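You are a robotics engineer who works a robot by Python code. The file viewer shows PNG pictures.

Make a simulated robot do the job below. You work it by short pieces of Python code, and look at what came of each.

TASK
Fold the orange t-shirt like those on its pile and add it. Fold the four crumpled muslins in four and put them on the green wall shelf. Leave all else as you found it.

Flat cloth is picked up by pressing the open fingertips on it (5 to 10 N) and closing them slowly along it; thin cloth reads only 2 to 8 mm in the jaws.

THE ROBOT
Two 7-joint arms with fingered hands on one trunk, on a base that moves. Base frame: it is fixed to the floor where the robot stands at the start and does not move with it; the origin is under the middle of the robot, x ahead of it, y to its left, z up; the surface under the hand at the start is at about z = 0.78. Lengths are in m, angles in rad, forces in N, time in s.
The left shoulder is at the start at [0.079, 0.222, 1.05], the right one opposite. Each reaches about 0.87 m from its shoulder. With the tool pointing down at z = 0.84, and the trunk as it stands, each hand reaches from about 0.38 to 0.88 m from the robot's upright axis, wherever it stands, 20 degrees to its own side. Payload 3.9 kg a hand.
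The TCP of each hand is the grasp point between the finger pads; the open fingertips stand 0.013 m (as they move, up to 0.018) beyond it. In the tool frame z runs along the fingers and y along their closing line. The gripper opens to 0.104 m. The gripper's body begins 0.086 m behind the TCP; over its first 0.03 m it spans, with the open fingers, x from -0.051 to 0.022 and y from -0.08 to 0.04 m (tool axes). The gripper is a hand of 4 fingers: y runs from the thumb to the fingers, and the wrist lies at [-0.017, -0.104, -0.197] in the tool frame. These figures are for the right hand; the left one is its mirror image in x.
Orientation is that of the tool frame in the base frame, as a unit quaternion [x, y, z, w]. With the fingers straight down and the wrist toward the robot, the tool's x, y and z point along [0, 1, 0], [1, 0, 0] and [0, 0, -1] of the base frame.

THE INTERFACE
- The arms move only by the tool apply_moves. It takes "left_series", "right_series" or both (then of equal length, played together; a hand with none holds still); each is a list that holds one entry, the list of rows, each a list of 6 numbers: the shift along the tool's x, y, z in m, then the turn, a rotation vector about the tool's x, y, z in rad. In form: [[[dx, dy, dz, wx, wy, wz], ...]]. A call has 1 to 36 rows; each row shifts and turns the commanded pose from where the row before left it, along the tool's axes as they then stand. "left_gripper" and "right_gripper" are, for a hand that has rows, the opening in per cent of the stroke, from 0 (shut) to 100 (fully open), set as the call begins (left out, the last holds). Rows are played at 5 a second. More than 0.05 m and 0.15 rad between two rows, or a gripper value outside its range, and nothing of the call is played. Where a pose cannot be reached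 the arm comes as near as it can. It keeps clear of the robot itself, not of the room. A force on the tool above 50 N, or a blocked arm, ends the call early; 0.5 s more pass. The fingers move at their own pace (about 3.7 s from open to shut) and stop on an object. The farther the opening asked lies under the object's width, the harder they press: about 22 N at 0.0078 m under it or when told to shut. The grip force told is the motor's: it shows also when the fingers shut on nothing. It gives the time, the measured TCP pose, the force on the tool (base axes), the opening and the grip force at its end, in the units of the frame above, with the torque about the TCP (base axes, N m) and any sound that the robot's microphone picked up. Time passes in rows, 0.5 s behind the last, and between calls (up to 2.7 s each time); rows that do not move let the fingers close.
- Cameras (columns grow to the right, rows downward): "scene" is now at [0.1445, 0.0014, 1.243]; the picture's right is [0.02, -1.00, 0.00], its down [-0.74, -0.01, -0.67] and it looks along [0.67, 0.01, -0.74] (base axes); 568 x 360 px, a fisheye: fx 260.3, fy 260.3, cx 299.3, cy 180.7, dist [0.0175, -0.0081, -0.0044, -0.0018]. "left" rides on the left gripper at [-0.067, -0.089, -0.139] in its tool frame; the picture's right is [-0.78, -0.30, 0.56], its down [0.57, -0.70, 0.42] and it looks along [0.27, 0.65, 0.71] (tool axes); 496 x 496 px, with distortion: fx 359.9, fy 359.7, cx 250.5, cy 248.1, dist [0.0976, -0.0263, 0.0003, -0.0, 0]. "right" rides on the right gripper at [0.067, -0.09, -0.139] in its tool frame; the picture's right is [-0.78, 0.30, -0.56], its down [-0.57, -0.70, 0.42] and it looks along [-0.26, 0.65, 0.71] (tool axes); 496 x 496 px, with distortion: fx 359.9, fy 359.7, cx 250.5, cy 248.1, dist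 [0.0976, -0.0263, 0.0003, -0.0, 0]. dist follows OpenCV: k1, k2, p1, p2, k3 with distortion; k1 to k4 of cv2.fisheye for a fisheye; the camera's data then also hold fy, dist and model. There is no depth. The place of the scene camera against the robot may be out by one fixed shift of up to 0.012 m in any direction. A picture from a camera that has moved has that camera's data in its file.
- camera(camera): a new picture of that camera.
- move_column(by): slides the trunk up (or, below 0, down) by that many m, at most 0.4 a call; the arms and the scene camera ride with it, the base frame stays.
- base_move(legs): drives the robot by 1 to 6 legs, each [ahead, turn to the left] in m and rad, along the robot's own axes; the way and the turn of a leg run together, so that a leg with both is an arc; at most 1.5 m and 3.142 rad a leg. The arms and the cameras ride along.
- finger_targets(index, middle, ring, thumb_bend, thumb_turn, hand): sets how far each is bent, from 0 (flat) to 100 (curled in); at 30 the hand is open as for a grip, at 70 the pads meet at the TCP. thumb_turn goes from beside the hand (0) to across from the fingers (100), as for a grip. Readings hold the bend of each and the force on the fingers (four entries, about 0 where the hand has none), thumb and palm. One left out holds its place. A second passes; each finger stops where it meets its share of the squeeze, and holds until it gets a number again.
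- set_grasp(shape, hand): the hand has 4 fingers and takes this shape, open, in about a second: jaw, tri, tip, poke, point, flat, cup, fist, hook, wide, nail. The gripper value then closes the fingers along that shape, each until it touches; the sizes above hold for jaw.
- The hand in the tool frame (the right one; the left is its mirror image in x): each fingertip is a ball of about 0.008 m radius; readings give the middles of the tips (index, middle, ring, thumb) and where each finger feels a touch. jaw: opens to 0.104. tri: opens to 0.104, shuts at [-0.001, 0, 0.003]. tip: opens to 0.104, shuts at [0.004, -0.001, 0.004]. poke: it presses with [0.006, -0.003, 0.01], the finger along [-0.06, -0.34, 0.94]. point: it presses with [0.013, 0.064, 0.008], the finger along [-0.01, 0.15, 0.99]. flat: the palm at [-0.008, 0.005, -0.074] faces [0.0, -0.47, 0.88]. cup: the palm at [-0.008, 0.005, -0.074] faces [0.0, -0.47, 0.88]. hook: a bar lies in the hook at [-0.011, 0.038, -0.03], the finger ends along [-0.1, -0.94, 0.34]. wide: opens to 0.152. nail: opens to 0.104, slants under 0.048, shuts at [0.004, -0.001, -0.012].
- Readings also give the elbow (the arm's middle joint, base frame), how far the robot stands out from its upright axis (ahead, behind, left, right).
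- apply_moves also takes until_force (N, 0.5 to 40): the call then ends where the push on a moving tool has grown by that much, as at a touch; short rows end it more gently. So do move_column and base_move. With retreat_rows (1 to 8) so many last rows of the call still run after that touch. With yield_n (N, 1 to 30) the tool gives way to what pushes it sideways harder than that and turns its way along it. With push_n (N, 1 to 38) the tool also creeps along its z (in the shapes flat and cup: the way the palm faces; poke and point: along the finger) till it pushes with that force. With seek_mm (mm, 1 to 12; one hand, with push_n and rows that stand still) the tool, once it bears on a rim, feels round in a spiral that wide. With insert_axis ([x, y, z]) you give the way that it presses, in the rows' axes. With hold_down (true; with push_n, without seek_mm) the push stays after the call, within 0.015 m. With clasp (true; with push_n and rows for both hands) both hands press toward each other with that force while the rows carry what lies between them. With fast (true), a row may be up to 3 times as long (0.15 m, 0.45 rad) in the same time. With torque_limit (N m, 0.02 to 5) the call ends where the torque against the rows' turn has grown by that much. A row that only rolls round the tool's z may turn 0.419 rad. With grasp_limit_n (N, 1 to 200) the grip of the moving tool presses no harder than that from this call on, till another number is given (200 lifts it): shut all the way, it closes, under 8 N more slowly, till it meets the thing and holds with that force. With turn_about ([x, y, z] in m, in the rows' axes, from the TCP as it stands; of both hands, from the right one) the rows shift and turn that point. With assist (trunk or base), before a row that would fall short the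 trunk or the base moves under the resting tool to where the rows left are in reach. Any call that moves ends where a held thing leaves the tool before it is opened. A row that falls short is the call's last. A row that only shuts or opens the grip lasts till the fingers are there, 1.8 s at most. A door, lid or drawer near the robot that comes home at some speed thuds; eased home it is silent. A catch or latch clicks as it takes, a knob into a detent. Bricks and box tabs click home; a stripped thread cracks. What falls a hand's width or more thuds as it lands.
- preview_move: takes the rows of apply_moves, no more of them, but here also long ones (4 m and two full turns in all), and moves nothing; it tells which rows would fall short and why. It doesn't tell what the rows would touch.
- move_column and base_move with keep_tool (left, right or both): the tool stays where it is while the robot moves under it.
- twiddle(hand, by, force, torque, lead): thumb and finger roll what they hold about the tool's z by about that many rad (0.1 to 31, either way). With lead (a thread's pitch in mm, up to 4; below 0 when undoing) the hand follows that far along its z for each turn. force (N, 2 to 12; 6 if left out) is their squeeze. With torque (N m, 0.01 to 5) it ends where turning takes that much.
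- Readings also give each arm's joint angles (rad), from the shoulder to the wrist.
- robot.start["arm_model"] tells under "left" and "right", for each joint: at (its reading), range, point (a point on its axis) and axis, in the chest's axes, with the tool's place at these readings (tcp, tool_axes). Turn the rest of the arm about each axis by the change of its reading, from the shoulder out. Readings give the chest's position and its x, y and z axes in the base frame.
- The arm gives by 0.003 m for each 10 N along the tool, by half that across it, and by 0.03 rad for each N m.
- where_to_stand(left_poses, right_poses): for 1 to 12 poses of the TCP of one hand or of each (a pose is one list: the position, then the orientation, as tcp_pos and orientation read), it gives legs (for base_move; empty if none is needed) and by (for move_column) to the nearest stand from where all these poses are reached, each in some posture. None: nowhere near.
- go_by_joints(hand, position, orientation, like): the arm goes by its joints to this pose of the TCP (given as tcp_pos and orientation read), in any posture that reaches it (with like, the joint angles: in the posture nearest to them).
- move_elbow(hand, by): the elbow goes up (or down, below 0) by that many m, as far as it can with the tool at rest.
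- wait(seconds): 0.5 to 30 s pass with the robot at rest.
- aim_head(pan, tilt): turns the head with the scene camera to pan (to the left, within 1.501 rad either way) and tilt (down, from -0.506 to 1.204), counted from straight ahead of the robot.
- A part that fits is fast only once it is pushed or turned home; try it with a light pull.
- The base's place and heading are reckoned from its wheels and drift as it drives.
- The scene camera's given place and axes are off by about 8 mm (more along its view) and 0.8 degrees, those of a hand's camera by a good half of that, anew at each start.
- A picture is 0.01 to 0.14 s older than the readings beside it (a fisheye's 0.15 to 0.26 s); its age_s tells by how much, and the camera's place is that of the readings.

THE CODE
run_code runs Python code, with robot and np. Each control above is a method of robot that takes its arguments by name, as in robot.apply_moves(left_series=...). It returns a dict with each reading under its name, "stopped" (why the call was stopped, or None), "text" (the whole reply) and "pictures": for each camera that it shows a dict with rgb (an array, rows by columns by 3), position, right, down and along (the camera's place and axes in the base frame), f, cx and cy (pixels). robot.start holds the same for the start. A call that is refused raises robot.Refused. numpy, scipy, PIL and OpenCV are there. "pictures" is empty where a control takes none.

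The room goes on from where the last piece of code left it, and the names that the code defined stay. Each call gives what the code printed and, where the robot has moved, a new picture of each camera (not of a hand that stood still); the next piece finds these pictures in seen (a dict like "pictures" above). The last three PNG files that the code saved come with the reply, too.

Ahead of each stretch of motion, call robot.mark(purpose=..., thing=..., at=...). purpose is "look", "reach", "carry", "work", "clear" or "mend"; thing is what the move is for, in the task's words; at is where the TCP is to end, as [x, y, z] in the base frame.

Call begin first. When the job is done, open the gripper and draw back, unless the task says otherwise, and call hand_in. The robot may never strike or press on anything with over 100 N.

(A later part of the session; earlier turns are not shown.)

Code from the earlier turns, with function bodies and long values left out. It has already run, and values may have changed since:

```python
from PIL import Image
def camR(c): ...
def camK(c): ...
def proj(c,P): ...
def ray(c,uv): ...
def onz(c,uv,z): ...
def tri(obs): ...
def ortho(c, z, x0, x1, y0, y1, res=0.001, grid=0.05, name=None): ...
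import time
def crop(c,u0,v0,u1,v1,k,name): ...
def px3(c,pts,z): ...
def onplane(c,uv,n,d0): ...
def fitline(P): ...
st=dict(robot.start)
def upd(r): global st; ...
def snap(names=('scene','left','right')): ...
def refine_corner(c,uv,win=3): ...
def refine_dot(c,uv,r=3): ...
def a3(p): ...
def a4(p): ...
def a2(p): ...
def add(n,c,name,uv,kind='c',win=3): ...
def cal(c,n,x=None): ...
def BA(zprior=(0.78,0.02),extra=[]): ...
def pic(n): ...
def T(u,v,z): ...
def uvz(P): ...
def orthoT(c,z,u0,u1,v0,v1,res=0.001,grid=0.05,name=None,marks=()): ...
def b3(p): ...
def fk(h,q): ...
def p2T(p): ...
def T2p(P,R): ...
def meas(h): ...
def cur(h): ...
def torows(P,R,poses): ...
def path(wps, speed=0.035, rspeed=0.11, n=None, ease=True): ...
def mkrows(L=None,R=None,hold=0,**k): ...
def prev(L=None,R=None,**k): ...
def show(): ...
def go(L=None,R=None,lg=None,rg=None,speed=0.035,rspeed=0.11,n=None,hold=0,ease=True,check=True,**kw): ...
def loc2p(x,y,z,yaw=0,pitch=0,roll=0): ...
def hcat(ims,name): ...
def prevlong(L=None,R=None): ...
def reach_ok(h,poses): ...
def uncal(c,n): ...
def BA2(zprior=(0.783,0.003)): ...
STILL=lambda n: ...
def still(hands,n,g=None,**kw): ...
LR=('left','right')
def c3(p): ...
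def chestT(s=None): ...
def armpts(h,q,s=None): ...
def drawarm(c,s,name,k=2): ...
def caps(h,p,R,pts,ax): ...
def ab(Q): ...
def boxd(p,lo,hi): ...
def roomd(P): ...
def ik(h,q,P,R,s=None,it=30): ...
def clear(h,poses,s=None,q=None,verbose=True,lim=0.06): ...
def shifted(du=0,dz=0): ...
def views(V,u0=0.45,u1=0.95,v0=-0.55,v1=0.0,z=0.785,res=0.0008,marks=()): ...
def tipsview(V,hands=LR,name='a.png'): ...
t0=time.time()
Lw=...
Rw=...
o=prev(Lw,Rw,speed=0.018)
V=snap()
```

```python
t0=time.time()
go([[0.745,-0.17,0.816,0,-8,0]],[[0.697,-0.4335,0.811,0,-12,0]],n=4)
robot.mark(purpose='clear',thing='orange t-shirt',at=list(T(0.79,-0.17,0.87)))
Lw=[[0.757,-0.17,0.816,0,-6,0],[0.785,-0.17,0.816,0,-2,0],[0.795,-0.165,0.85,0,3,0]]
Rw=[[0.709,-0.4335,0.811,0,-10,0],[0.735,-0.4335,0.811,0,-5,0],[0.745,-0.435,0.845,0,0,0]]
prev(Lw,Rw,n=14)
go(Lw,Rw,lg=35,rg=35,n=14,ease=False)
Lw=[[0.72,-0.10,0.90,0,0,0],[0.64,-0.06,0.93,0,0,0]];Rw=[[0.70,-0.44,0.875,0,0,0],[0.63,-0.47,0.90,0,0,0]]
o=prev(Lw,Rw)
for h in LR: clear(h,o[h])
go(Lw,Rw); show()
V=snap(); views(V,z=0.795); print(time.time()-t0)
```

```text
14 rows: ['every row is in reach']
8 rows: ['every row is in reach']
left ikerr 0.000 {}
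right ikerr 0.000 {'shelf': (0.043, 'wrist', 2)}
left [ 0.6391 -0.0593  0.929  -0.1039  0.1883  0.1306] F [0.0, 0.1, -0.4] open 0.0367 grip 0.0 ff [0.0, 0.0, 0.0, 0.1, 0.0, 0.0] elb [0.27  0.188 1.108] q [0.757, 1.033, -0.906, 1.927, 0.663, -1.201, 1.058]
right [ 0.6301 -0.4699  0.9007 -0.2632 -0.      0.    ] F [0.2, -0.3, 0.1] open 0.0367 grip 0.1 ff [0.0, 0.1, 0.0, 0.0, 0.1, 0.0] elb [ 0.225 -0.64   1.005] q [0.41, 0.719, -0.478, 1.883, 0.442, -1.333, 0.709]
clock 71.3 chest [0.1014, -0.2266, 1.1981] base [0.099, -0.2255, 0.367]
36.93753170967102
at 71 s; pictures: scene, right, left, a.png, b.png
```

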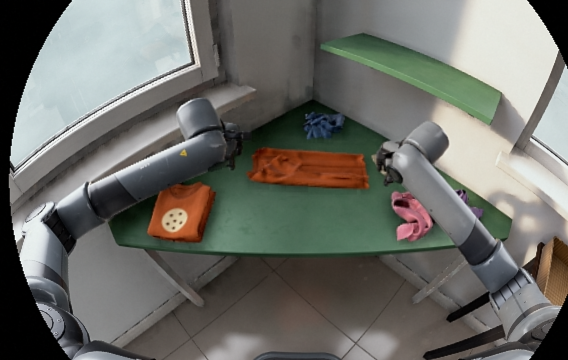

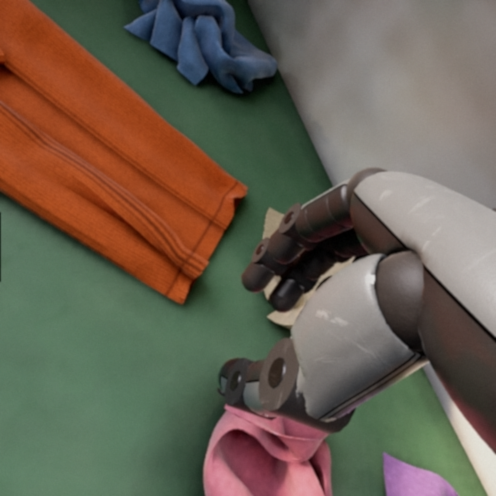

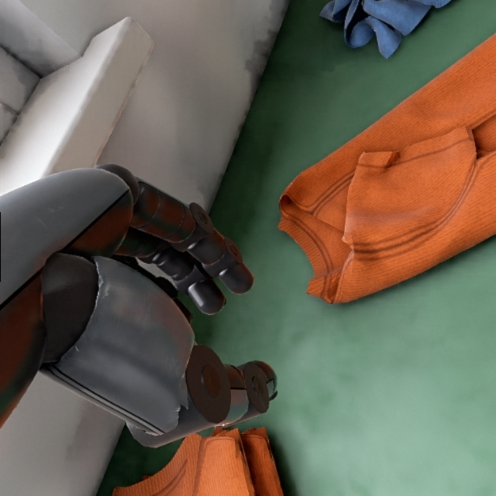

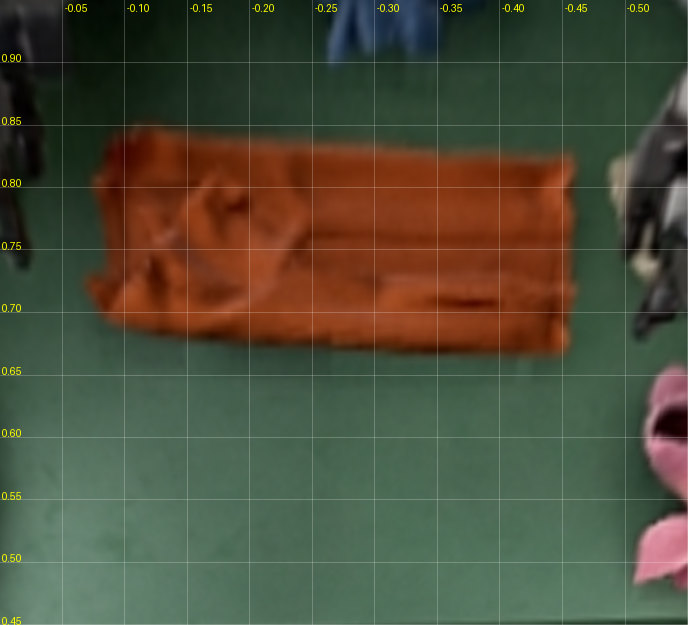

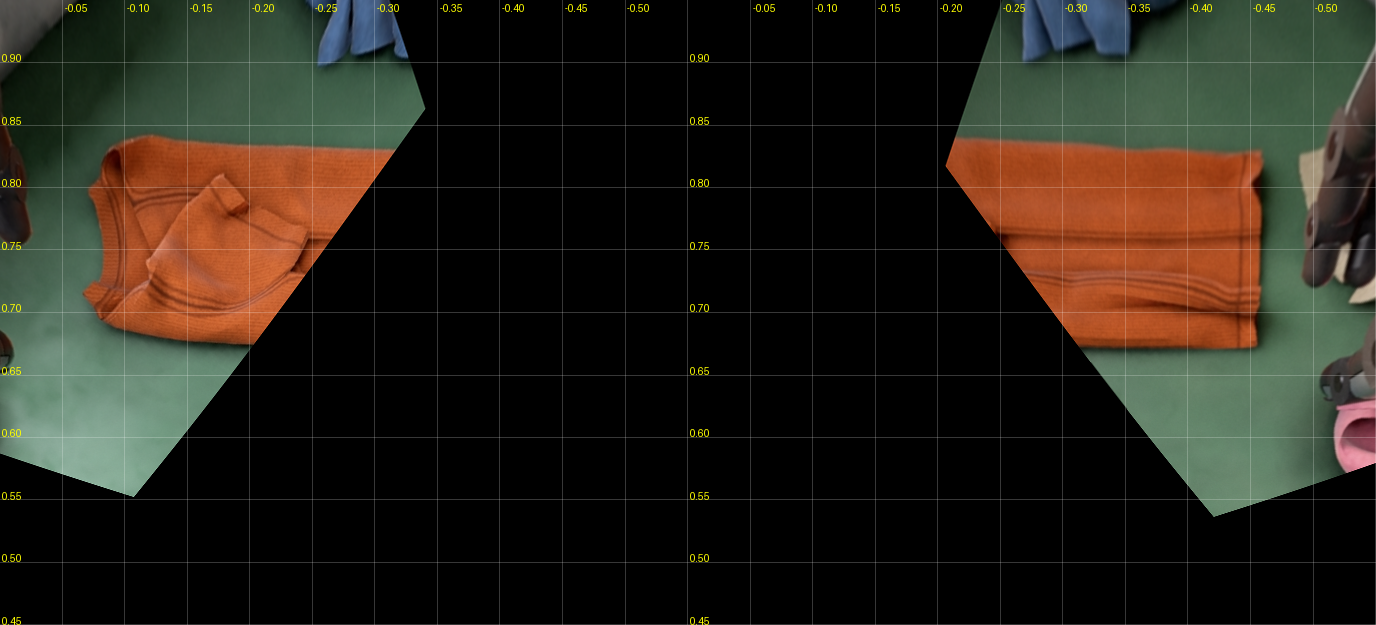

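```python
D=0.19
s2=shifted(D)
pre=[0.745,-0.43,0.835,85,0,0]
fold=[[0.745,-0.43,0.795,85,0,0],[0.746,-0.41,0.84,85,3,0],[0.75,-0.35,0.872,85,3,0],[0.753,-0.285,0.885,85,-3,0],[0.756,-0.22,0.866,85,-12,0],[0.758,-0.17,0.832,85,-20,0],[0.759,-0.115,0.83,85,-15,0]]
def minus(p,d=D): p=list(p);p[0]-=d;return p
o=path({'right':[cur('right'),minus(pre)]}); q,_=clear('right',o['right'])
o=path({'right':[pre]+fold}); q,_=clear('right',o['right'],s2,q); print(q)
prevlong(None,[minus(p) for p in [pre]+fold])
parkL=[0.62,0.04,0.95,-45,0,0]
o=path({'left':[cur('left'),minus(parkL)]}); q,_=clear('left',o['left'])
car=[parkL,[0.755,-0.26,0.87,-85,0,0],[0.755,-0.27,0.80,-85,0,0],[0.755,-0.2,0.92,-85,10,0],[0.70,-0.15,1.02,-50,20,0]]
o=path({'left':car}); q,_=clear('left',o['left'],s2,q)
prevlong([minus(p) for p in car],None)
```

```text
right ikerr 0.000 {'shelf': (0.054, 'wrist', 5)}
right ikerr 0.000 {'shelf': (0.017, 'wrist', 4), 'lsill': (0.051, 'knuckle', 13), 'bracket': (0.058, 'forearm', 0)}
[ 1.0428  0.1302 -1.0311  1.1829  1.0995 -1.2421 -0.3956]
['every row is in reach']
left ikerr 0.000 {}
left ikerr 0.000 {'lsill': (0.059, 'wrist', 15)}
['every row is in reach']
at 71 s; pictures: scene
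```

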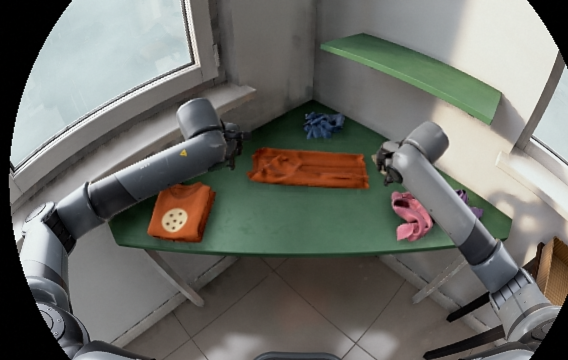

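```python
robot.mark(purpose='reach',thing='orange t-shirt',at=list(T(0.745,-0.43,0.795)))
go([minus(parkL)],[minus(pre)],lg=60,rg=30); show()
fold=[[0.745,-0.43,0.795,85,0,0],[0.746,-0.412,0.835,85,12,0],[0.75,-0.35,0.865,85,16,0],[0.753,-0.285,0.88,85,6,0],[0.756,-0.22,0.864,85,-10,0],[0.758,-0.17,0.832,85,-20,0],[0.759,-0.115,0.83,85,-15,0]]
for d in (0.05,0.1,0.15,0.19):
    s2=shifted(d)
    for h in LR:
        p=cur(h);p[0]+=d; clear(h,[p],s2)
o=path({'right':[pre]+fold}); q,_=clear('right',o['right'],s2)
```

```text
left [  0.4304   0.0389   0.9493 -44.8671   0.3168   0.068 ] F [0.0, 0.1, -0.2] open 0.0611 grip 0.1 ff [0.0, 0.0, 0.0, 0.0, 0.0, 0.1] elb [0.092 0.23  1.338] q [0.41, 2.122, -0.744, 2.482, 1.899, -0.347, -0.264]
right [ 0.5547 -0.4291  0.8345 85.2446 -0.      0.    ] F [0.3, -0.1, 0.2] open 0.0306 grip 0.1 ff [0.0, 0.0, 0.0, 0.0, 0.1, 0.1] elb [ 0.236 -0.666  1.038] q [0.48, 0.853, -0.529, 1.724, 1.487, -1.279, -0.929]
clock 74.9 chest [0.1012, -0.2266, 1.198] base [0.099, -0.2255, 0.367]
left ikerr 0.000 {}
right ikerr 0.000 {}
left ikerr 0.000 {}
right ikerr 0.000 {'shelf': (0.053, 'wrist', 0)}
left ikerr 0.000 {}
right ikerr 0.000 {'shelf': (0.038, 'wrist', 0)}
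left ikerr 0.000 {}
right ikerr 0.000 {'shelf': (0.035, 'wrist', 0), 'bracket': (0.058, 'forearm', 0)}
right ikerr 0.000 {'shelf': (0.03, 'wrist', 6), 'lsill': (0.051, 'knuckle', 14), 'bracket': (0.045, 'forearm', 3)}
at 75 s; pictures: scene, right, left
```

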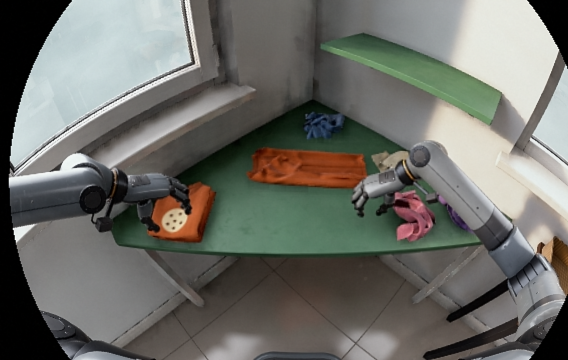

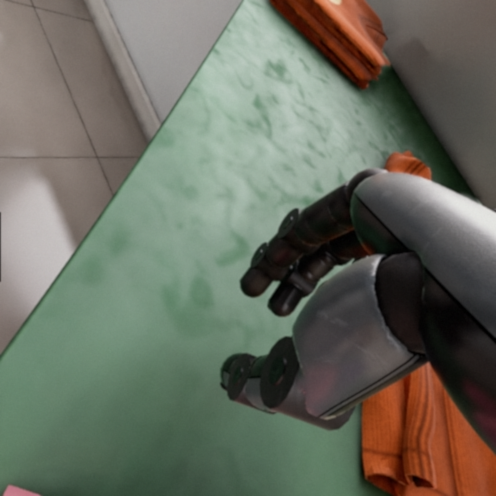

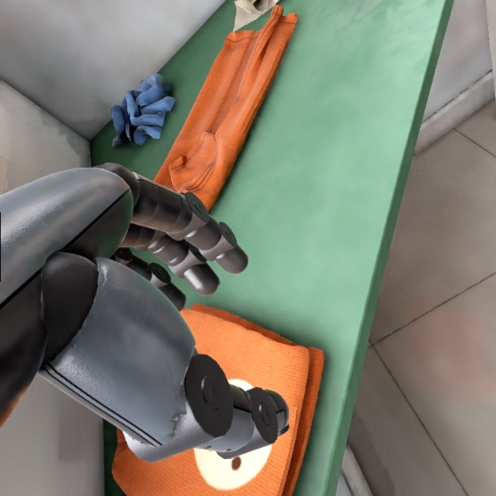

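```python
V=snap()
A=Image.fromarray(V['right']['rgb'][0:110,260:410]).resize((750,550),Image.LANCZOS)
B=Image.fromarray(V['right']['rgb'][360:496,340:496]).resize((624,544),Image.LANCZOS)
hcat([A,B],'a.png')
hcat([Image.fromarray(V['left']['rgb'][0:220,140:320]).resize((720,880),Image.LANCZOS),orthoT(V['scene'],0.818,0.42,0.7,-0.03,0.25,0.0005,0.05)],'b.png')
Vpile=V
```

```text
at 75 s; pictures: a.png, b.png
```

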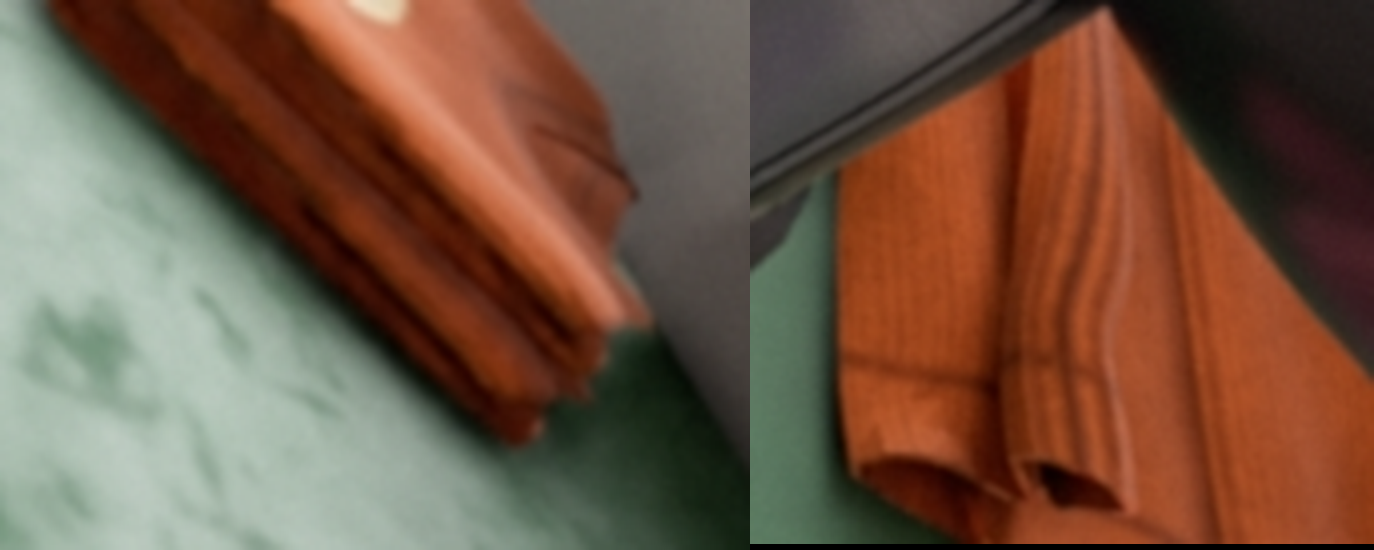

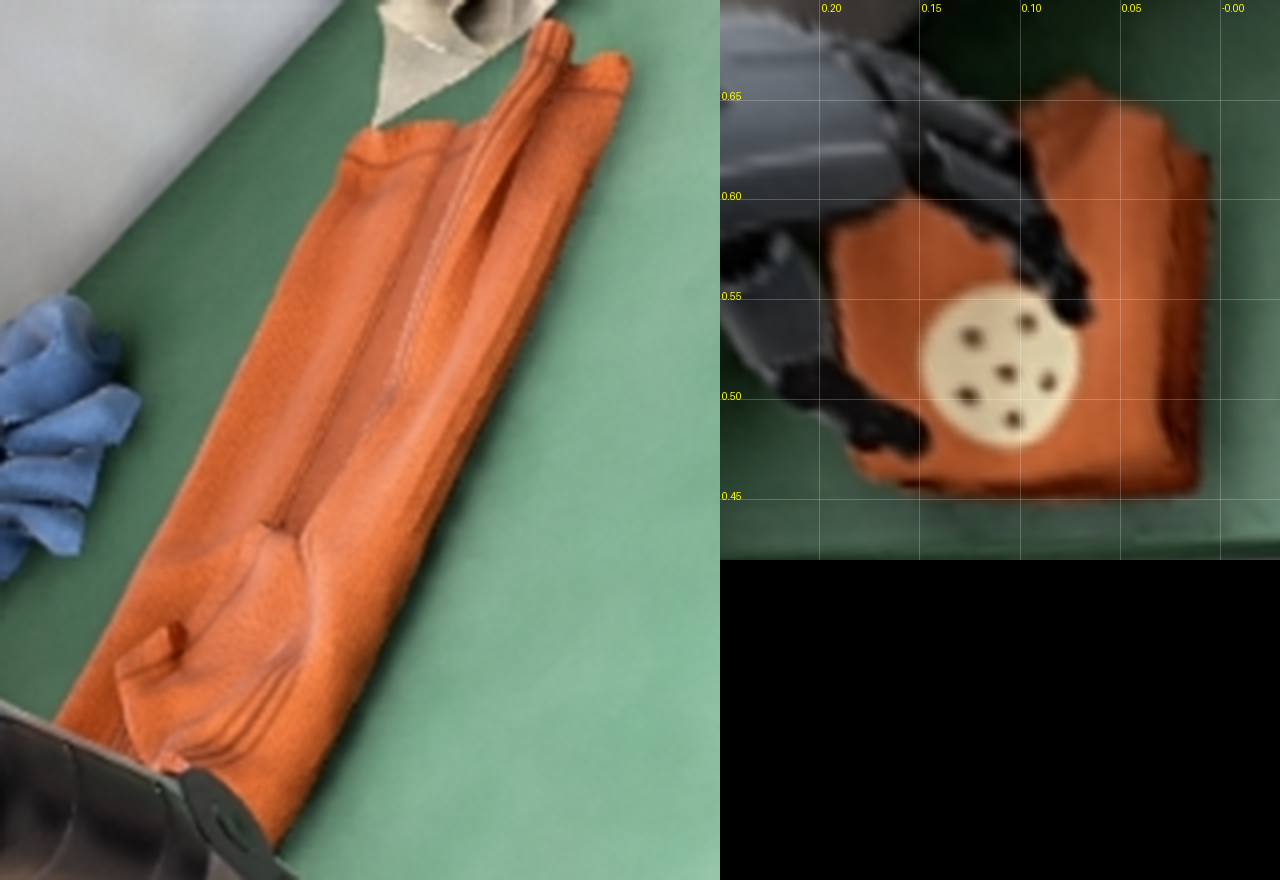

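```python
D=0.165
prevlong(None,[minus(p,D) for p in fold]); prevlong([minus(p,D) for p in car[1:]],None)
t0=time.time()
upd(robot.base_move(legs=[[D,0]])); show()
upd(robot.aim_head(pan=0.0,tilt=0.95))
V=snap(); views(V,z=0.795); print(time.time()-t0)
```

```text
['every row is in reach']
['every row is in reach']
left [  0.5982   0.0402   0.9479 -44.7083   0.1923  -0.1247] F [-0.3, 0.1, -0.1] open 0.0611 grip 0.0 ff [0.0, 0.0, 0.0, 0.0, 0.1, 0.1] elb [0.258 0.232 1.338] q [0.408, 2.122, -0.744, 2.482, 1.897, -0.347, -0.262]
right [ 0.7228 -0.4281  0.8337 85.1153  0.0157  0.1135] F [0.2, -0.2, -0.2] open 0.0306 grip 0.1 ff [0.0, 0.0, 0.0, 0.1, 0.1, 0.1] elb [ 0.402 -0.665  1.038] q [0.48, 0.853, -0.529, 1.724, 1.485, -1.279, -0.927]
clock 76.8 chest [0.2589, -0.1664, 1.1982] base [0.2595, -0.1686, 0.359]
3.9515938758850098
at 78 s; pictures: scene, right, left, a.png, b.png
```

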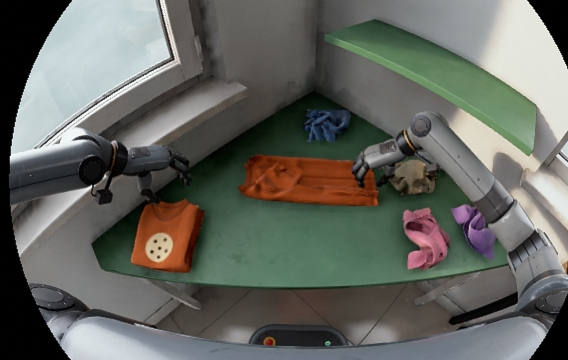

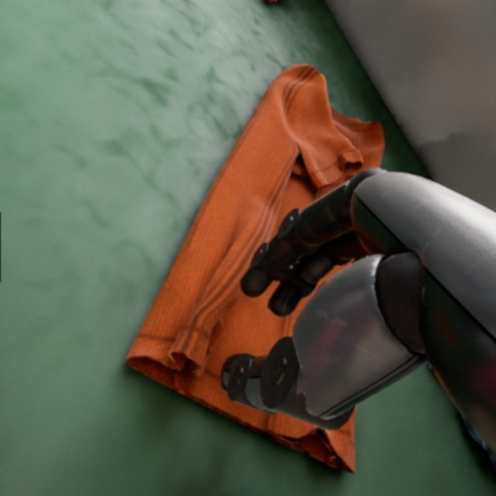

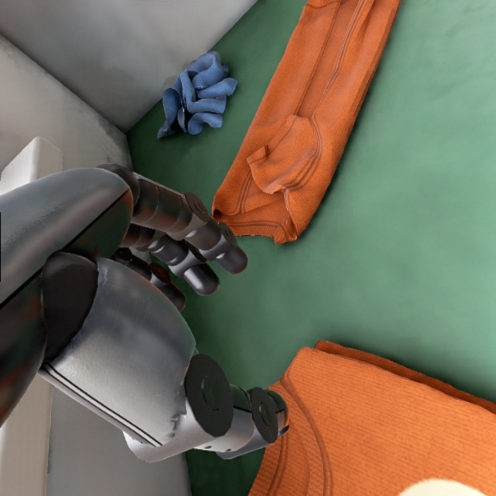

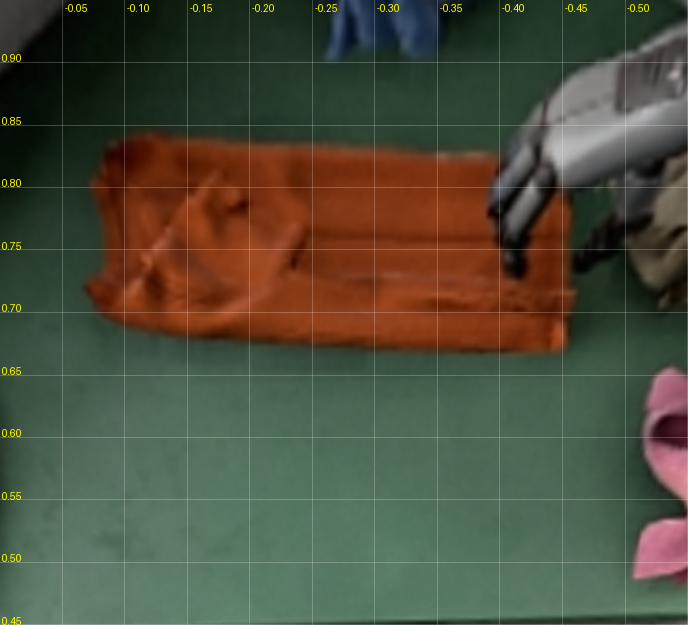

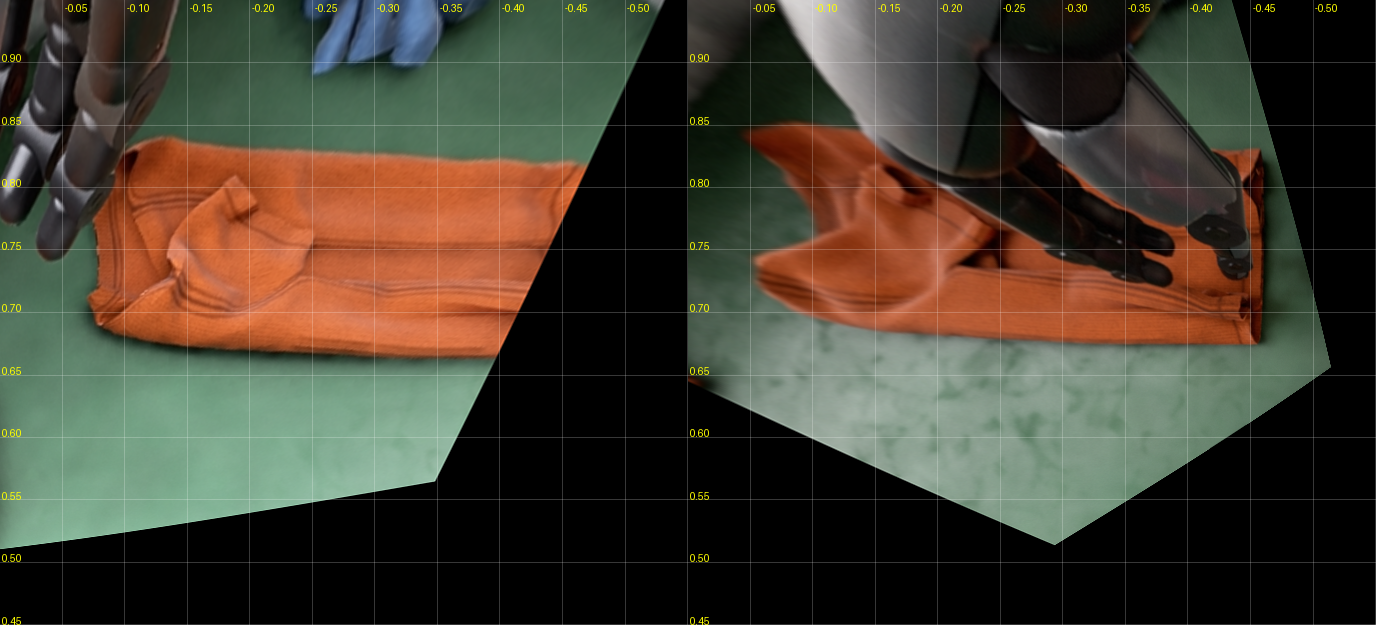

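```python
t0=time.time()
go(None,[[0.698,-0.428,0.822,85,0,0],[0.705,-0.428,0.809,85,0,0],[0.725,-0.428,0.803,86,0,0],[0.743,-0.429,0.802,87,0,0]],speed=0.01)
still(['right'],6,push_n=7); show()
Va=snap(['right'])
robot.mark(purpose='work',thing='orange t-shirt',at=list(T(0.743,-0.429,0.795)))
still(['right'],7,g=0,push_n=7); show()
V=snap(); views(V,z=0.795); hcat([Image.fromarray(X['right']['rgb'][200:496,80:400]).resize((640,592),Image.LANCZOS) for X in(Va,V)],'c.png'); print(time.time()-t0)
```

```text
left [  0.5958   0.0404   0.9489 -44.7084   0.2547  -0.0285] F [0.0, -0.1, 0.3] open 0.0611 grip 0.1 ff [0.0, 0.1, 0.0, 0.0, 0.1, 0.1] elb [0.258 0.232 1.338] q [0.408, 2.122, -0.744, 2.482, 1.897, -0.347, -0.262]
right [ 0.7429 -0.4284  0.7988 87.3197  0.5479 -0.2025] F [-1.4, -0.6, 6.3] open 0.0306 grip 0.1 ff [0.0, 0.0, 0.0, 0.1, 0.0, 0.1] elb [ 0.421 -0.642  1.03 ] q [0.538, 0.766, -0.572, 1.532, 1.487, -1.269, -1.072]
clock 81.7 chest [0.2561, -0.1669, 1.1982] base [0.2594, -0.1687, 0.359]
left [  0.5959   0.0407   0.9489 -44.7084   0.2547  -0.0285] F [0.0, 0.0, 0.3] open 0.0611 grip 0.0 ff [0.0, 0.0, 0.0, 0.1, 0.1, 0.0] elb [0.258 0.231 1.338] q [0.408, 2.122, -0.744, 2.482, 1.897, -0.347, -0.262]
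right [ 0.7435 -0.4277  0.7993 87.2066  0.2863 -0.3929] F [0.0, 1.5, 6.7] open 0.0 grip 22.3 ff [0.0, 0.0, 0.0, 0.1, 0.0, 0.0] elb [ 0.421 -0.642  1.03 ] q [0.538, 0.766, -0.574, 1.534, 1.482, -1.267, -1.068]
clock 84.9 chest [0.2561, -0.1667, 1.1982] base [0.2594, -0.1687, 0.361]
26.974457502365112
at 85 s; pictures: scene, right, a.png, b.png, c.png
```

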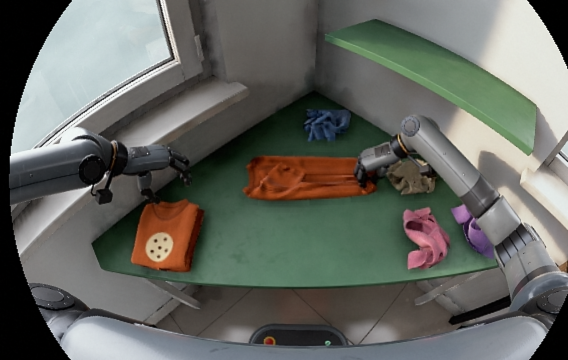

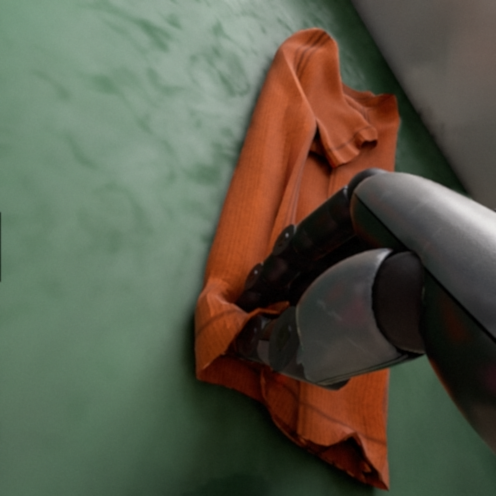

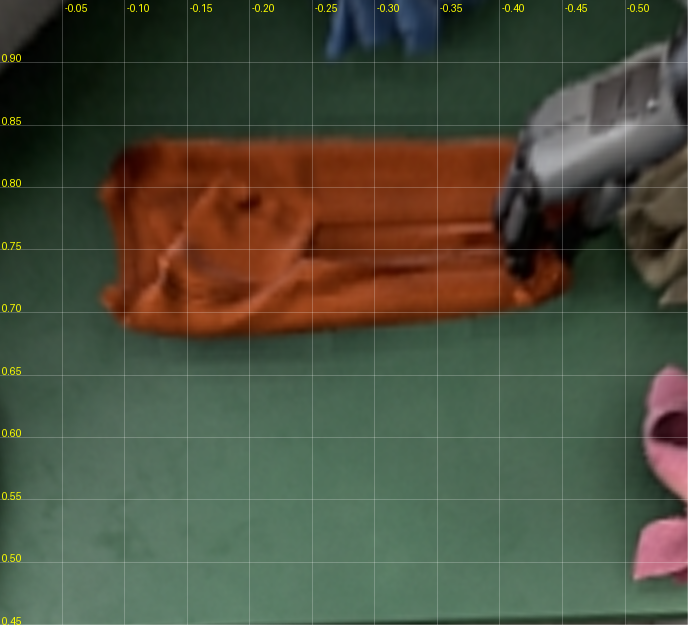

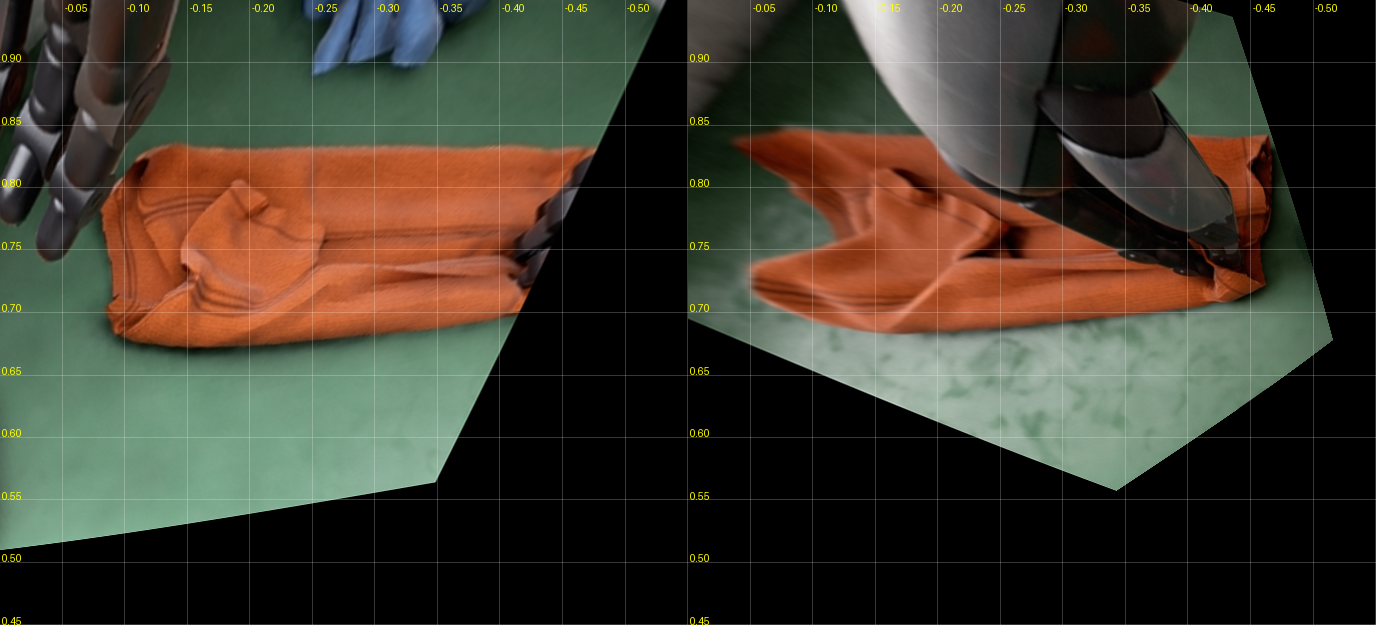

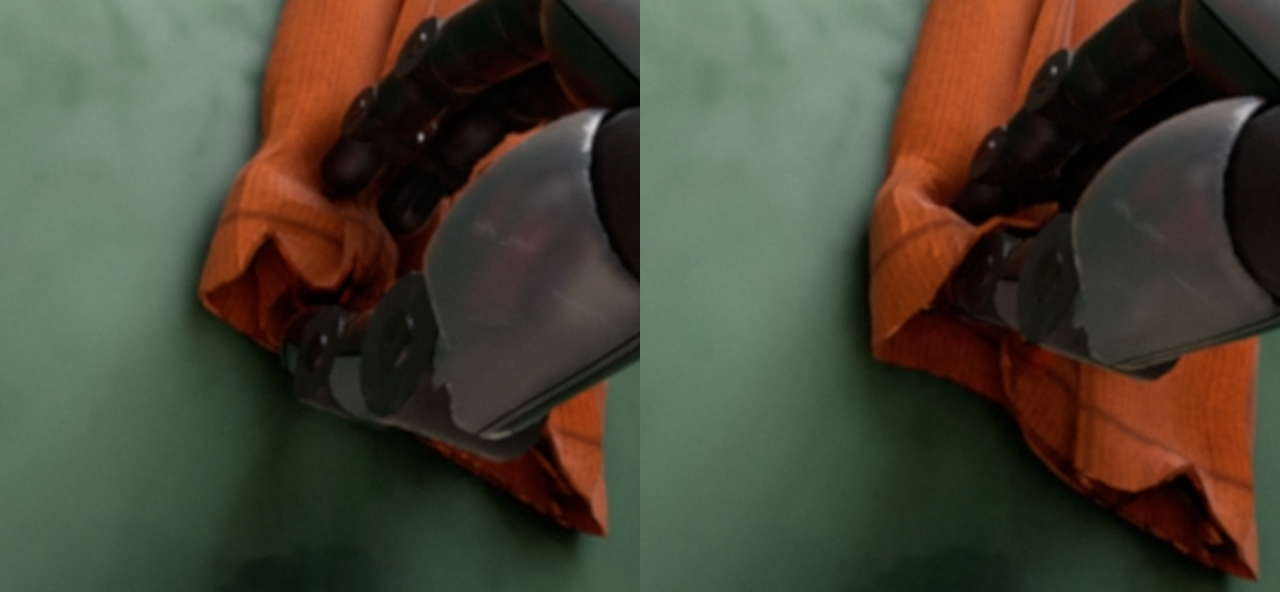

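```python
t0=time.time()
robot.mark(purpose='work',thing='orange t-shirt',at=list(T(0.758,-0.17,0.832)))
go(None,[[0.735,-0.418,0.835,87,8,0]],speed=0.012); show()
V=snap(); crop(V['scene'],300,130,420,220,8,'a.png'); crop(V['right'],80,150,430,496,2,'b.png'); print(time.time()-t0)
```

```text
left [  0.5965   0.0404   0.9492 -44.7084   0.2547  -0.0285] F [0.1, 0.0, 0.2] open 0.0611 grip 0.0 ff [0.0, 0.1, 0.1, 0.0, 0.0, 0.1] elb [0.258 0.231 1.338] q [0.408, 2.122, -0.744, 2.482, 1.899, -0.347, -0.262]
right [ 0.735  -0.4192  0.8309 86.9949  7.9332  0.2792] F [0.5, -0.3, -0.3] open 0.0 grip 21.8 ff [0.0, 0.0, 0.0, 0.1, 0.0, 0.0] elb [ 0.409 -0.652  1.029] q [0.489, 0.791, -0.475, 1.599, 1.602, -1.285, -1.082]
clock 86.6 chest [0.257, -0.167, 1.1984] base [0.2594, -0.1687, 0.359]
8.633943319320679
at 87 s; pictures: scene, right, a.png, b.png
```

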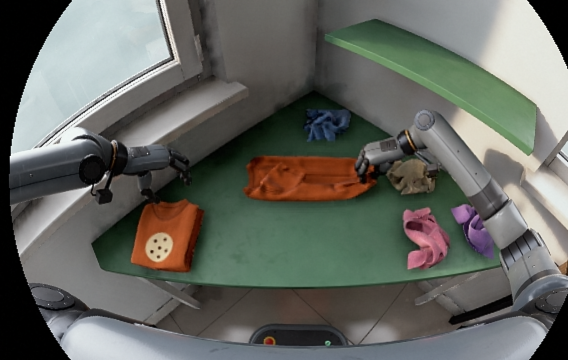

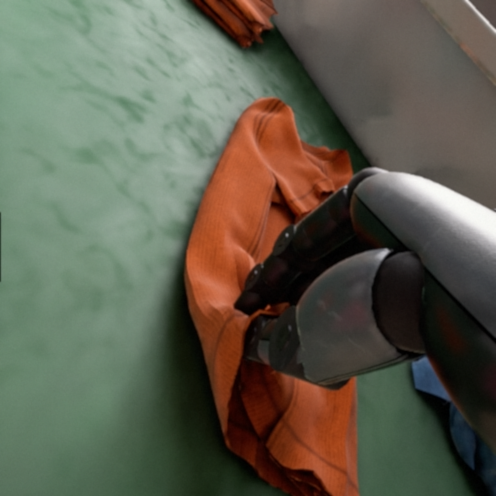

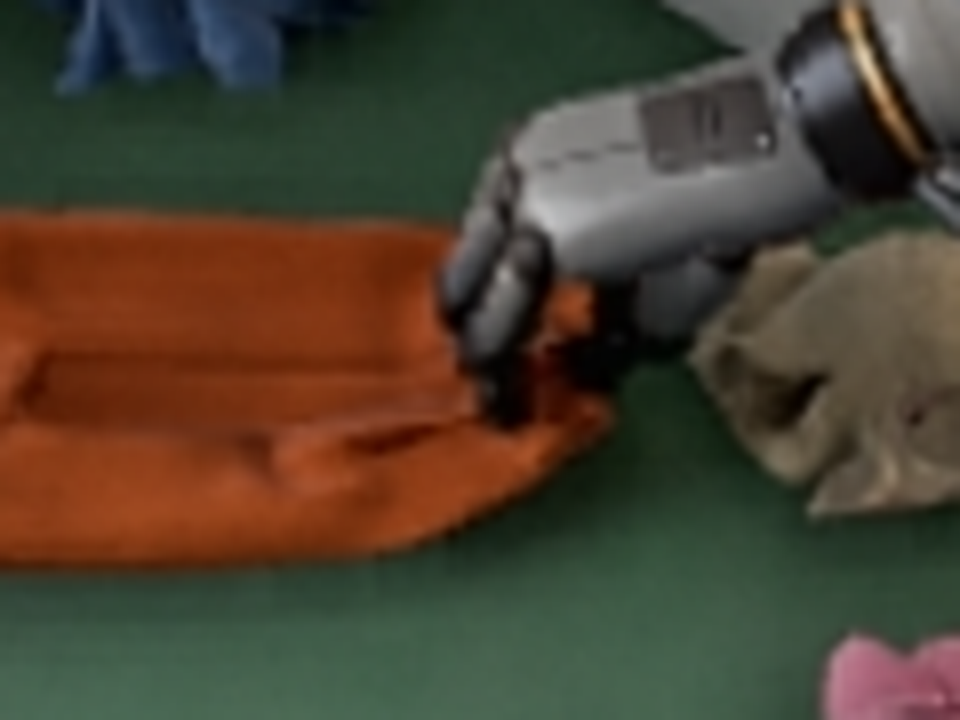

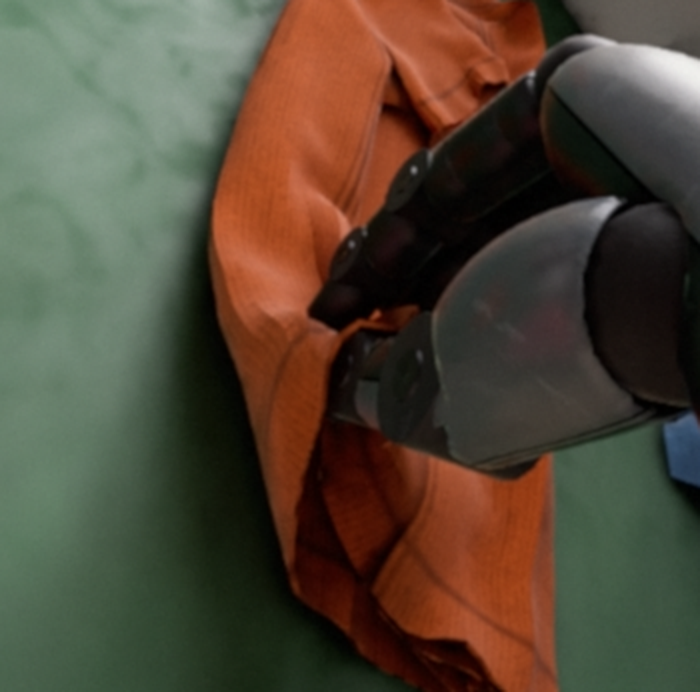

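```python
t0=time.time()
robot.mark(purpose='mend',thing='orange t-shirt',at=list(T(0.70,-0.435,0.81)))
go(None,[[0.712,-0.428,0.822,87,3,0],[0.697,-0.436,0.808,87,0,0]],speed=0.012)
go(None,[[0.697,-0.444,0.810,87,0,0]],rg=35,n=6,ease=False)
go(None,[[0.70,-0.446,0.84,87,4,0],[0.74,-0.435,0.85,87,6,0]],rg=42,speed=0.02); show()
V=snap(); views(V,z=0.795); crop(V['right'],80,150,430,496,2,'c.png'); print(time.time()-t0)
```

```text
left [  0.5964   0.0405   0.949  -44.7085   0.1585   0.0338] F [0.0, 0.0, 0.1] open 0.0611 grip 0.0 ff [0.0, 0.0, 0.1, 0.0, 0.0, 0.0] elb [0.258 0.231 1.339] q [0.408, 2.122, -0.744, 2.482, 1.897, -0.347, -0.262]
right [ 0.7386 -0.4347  0.8496 87.2225  5.8027  0.0168] F [0.1, -0.1, -0.2] open 0.0425 grip 0.1 ff [0.0, 0.0, 0.1, 0.0, 0.0, 0.0] elb [ 0.411 -0.659  1.039] q [0.51, 0.826, -0.461, 1.616, 1.604, -1.326, -1.059]
clock 91.5 chest [0.2571, -0.1669, 1.1984] base [0.2594, -0.1687, 0.359]
16.693076133728027
at 91 s; pictures: scene, right, a.png, b.png, c.png
```

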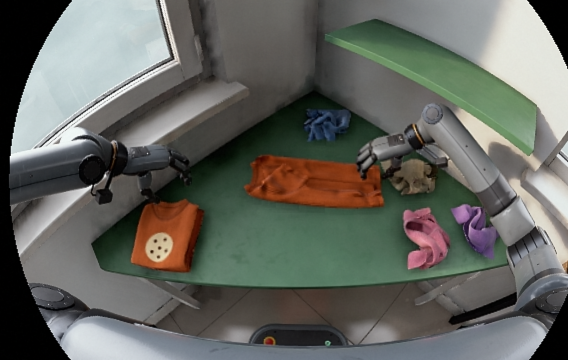

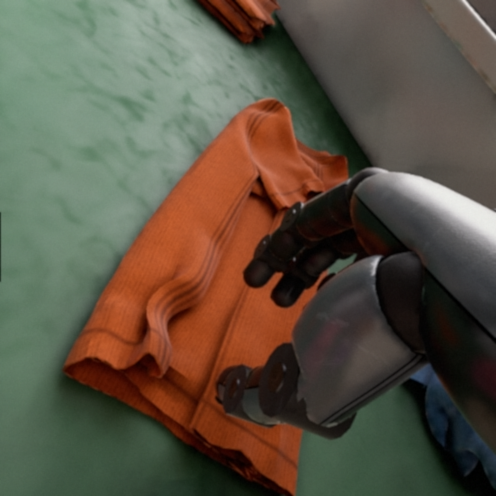

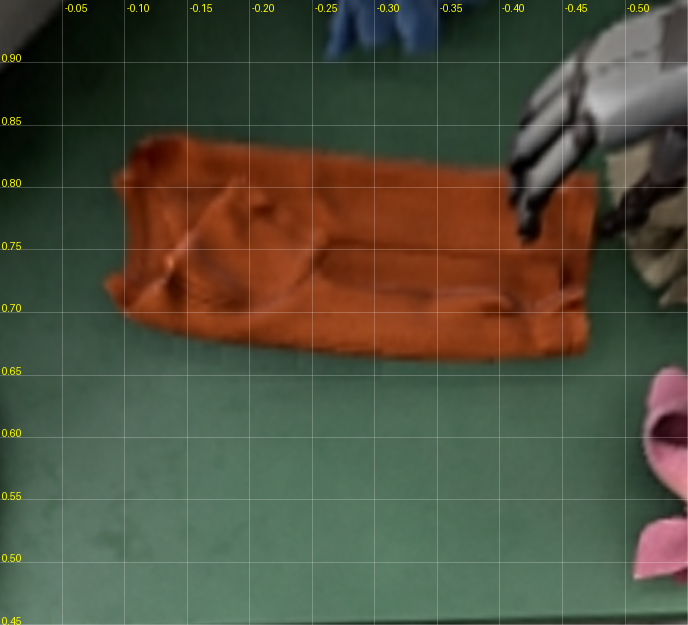

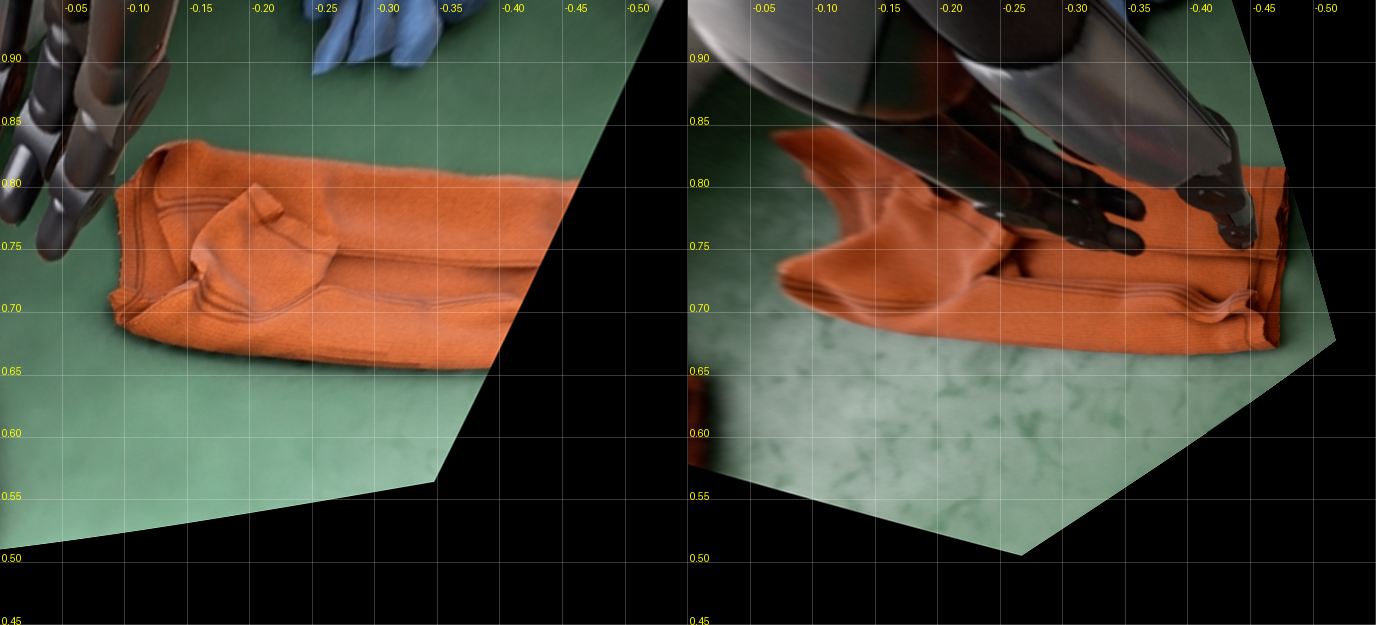

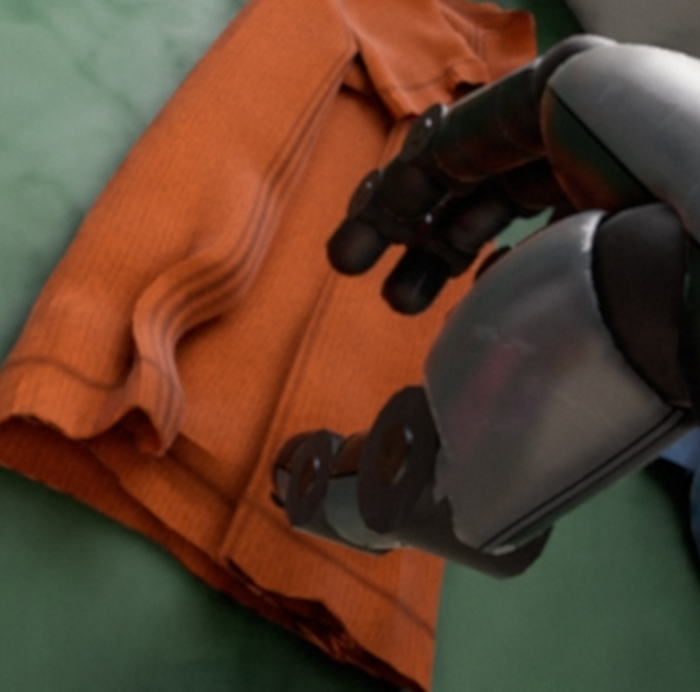

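```python
t0=time.time()
robot.mark(purpose='mend',thing='orange t-shirt',at=list(T(0.755,-0.434,0.798)))
go(None,[[0.754,-0.434,0.83,86,1,0],[0.755,-0.434,0.808,86,0,0]],speed=0.02)
still(['right'],7,push_n=8); show()
Va=snap(['right'])
still(['right'],10,g=0,push_n=8); show()
V=snap(); views(V,z=0.795); hcat([Image.fromarray(X['right']['rgb'][200:496,80:400]).resize((640,592),Image.LANCZOS) for X in(Va,V)],'c.png'); print(time.time()-t0,st['right_fingertips'])
```

```text
left [  0.5954   0.0402   0.9491 -44.7084   0.2547  -0.0285] F [0.2, -0.1, -0.2] open 0.0611 grip 0.0 ff [0.1, 0.1, 0.0, 0.1, 0.0, 0.1] elb [0.258 0.232 1.338] q [0.408, 2.122, -0.744, 2.482, 1.897, -0.347, -0.262]
right [ 0.7564 -0.4338  0.7985 86.0554  0.0802 -0.2435] F [-1.3, -1.4, 7.2] open 0.0437 grip 0.0 ff [0.1, 0.1, 0.0, 0.0, 0.0, 0.1] elb [ 0.428 -0.636  1.031] q [0.565, 0.744, -0.567, 1.471, 1.475, -1.274, -1.08]
clock 94.4 chest [0.2557, -0.1671, 1.1982] base [0.2594, -0.1687, 0.359]
left [  0.5954   0.0402   0.9493 -44.7084   0.2547  -0.0285] F [0.0, 0.0, -0.2] open 0.0611 grip 0.0 ff [0.0, 0.0, 0.0, 0.0, 0.0, 0.1] elb [0.258 0.231 1.338] q [0.408, 2.122, -0.744, 2.482, 1.897, -0.347, -0.262]
right [ 0.7568 -0.4336  0.7992 86.0558  0.177  -0.3735] F [-0.8, -1.9, 8.0] open 0.0 grip 22.2 ff [0.0, 0.0, 0.0, 0.0, 0.0, 0.1] elb [ 0.428 -0.636  1.031] q [0.565, 0.745, -0.565, 1.473, 1.477, -1.274, -1.082]
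clock 98.7 chest [0.2557, -0.1672, 1.1982] base [0.2594, -0.1687, 0.359]
27.81928849220276 [[0.0066, 0.0048, 0.0041], [-0.0107, 0.0053, 0.0035], [-0.0296, 0.0013, 0.0005], [-0.0013, -0.0139, 0.0034]]
at 99 s; pictures: scene, right, a.png, b.png, c.png
```

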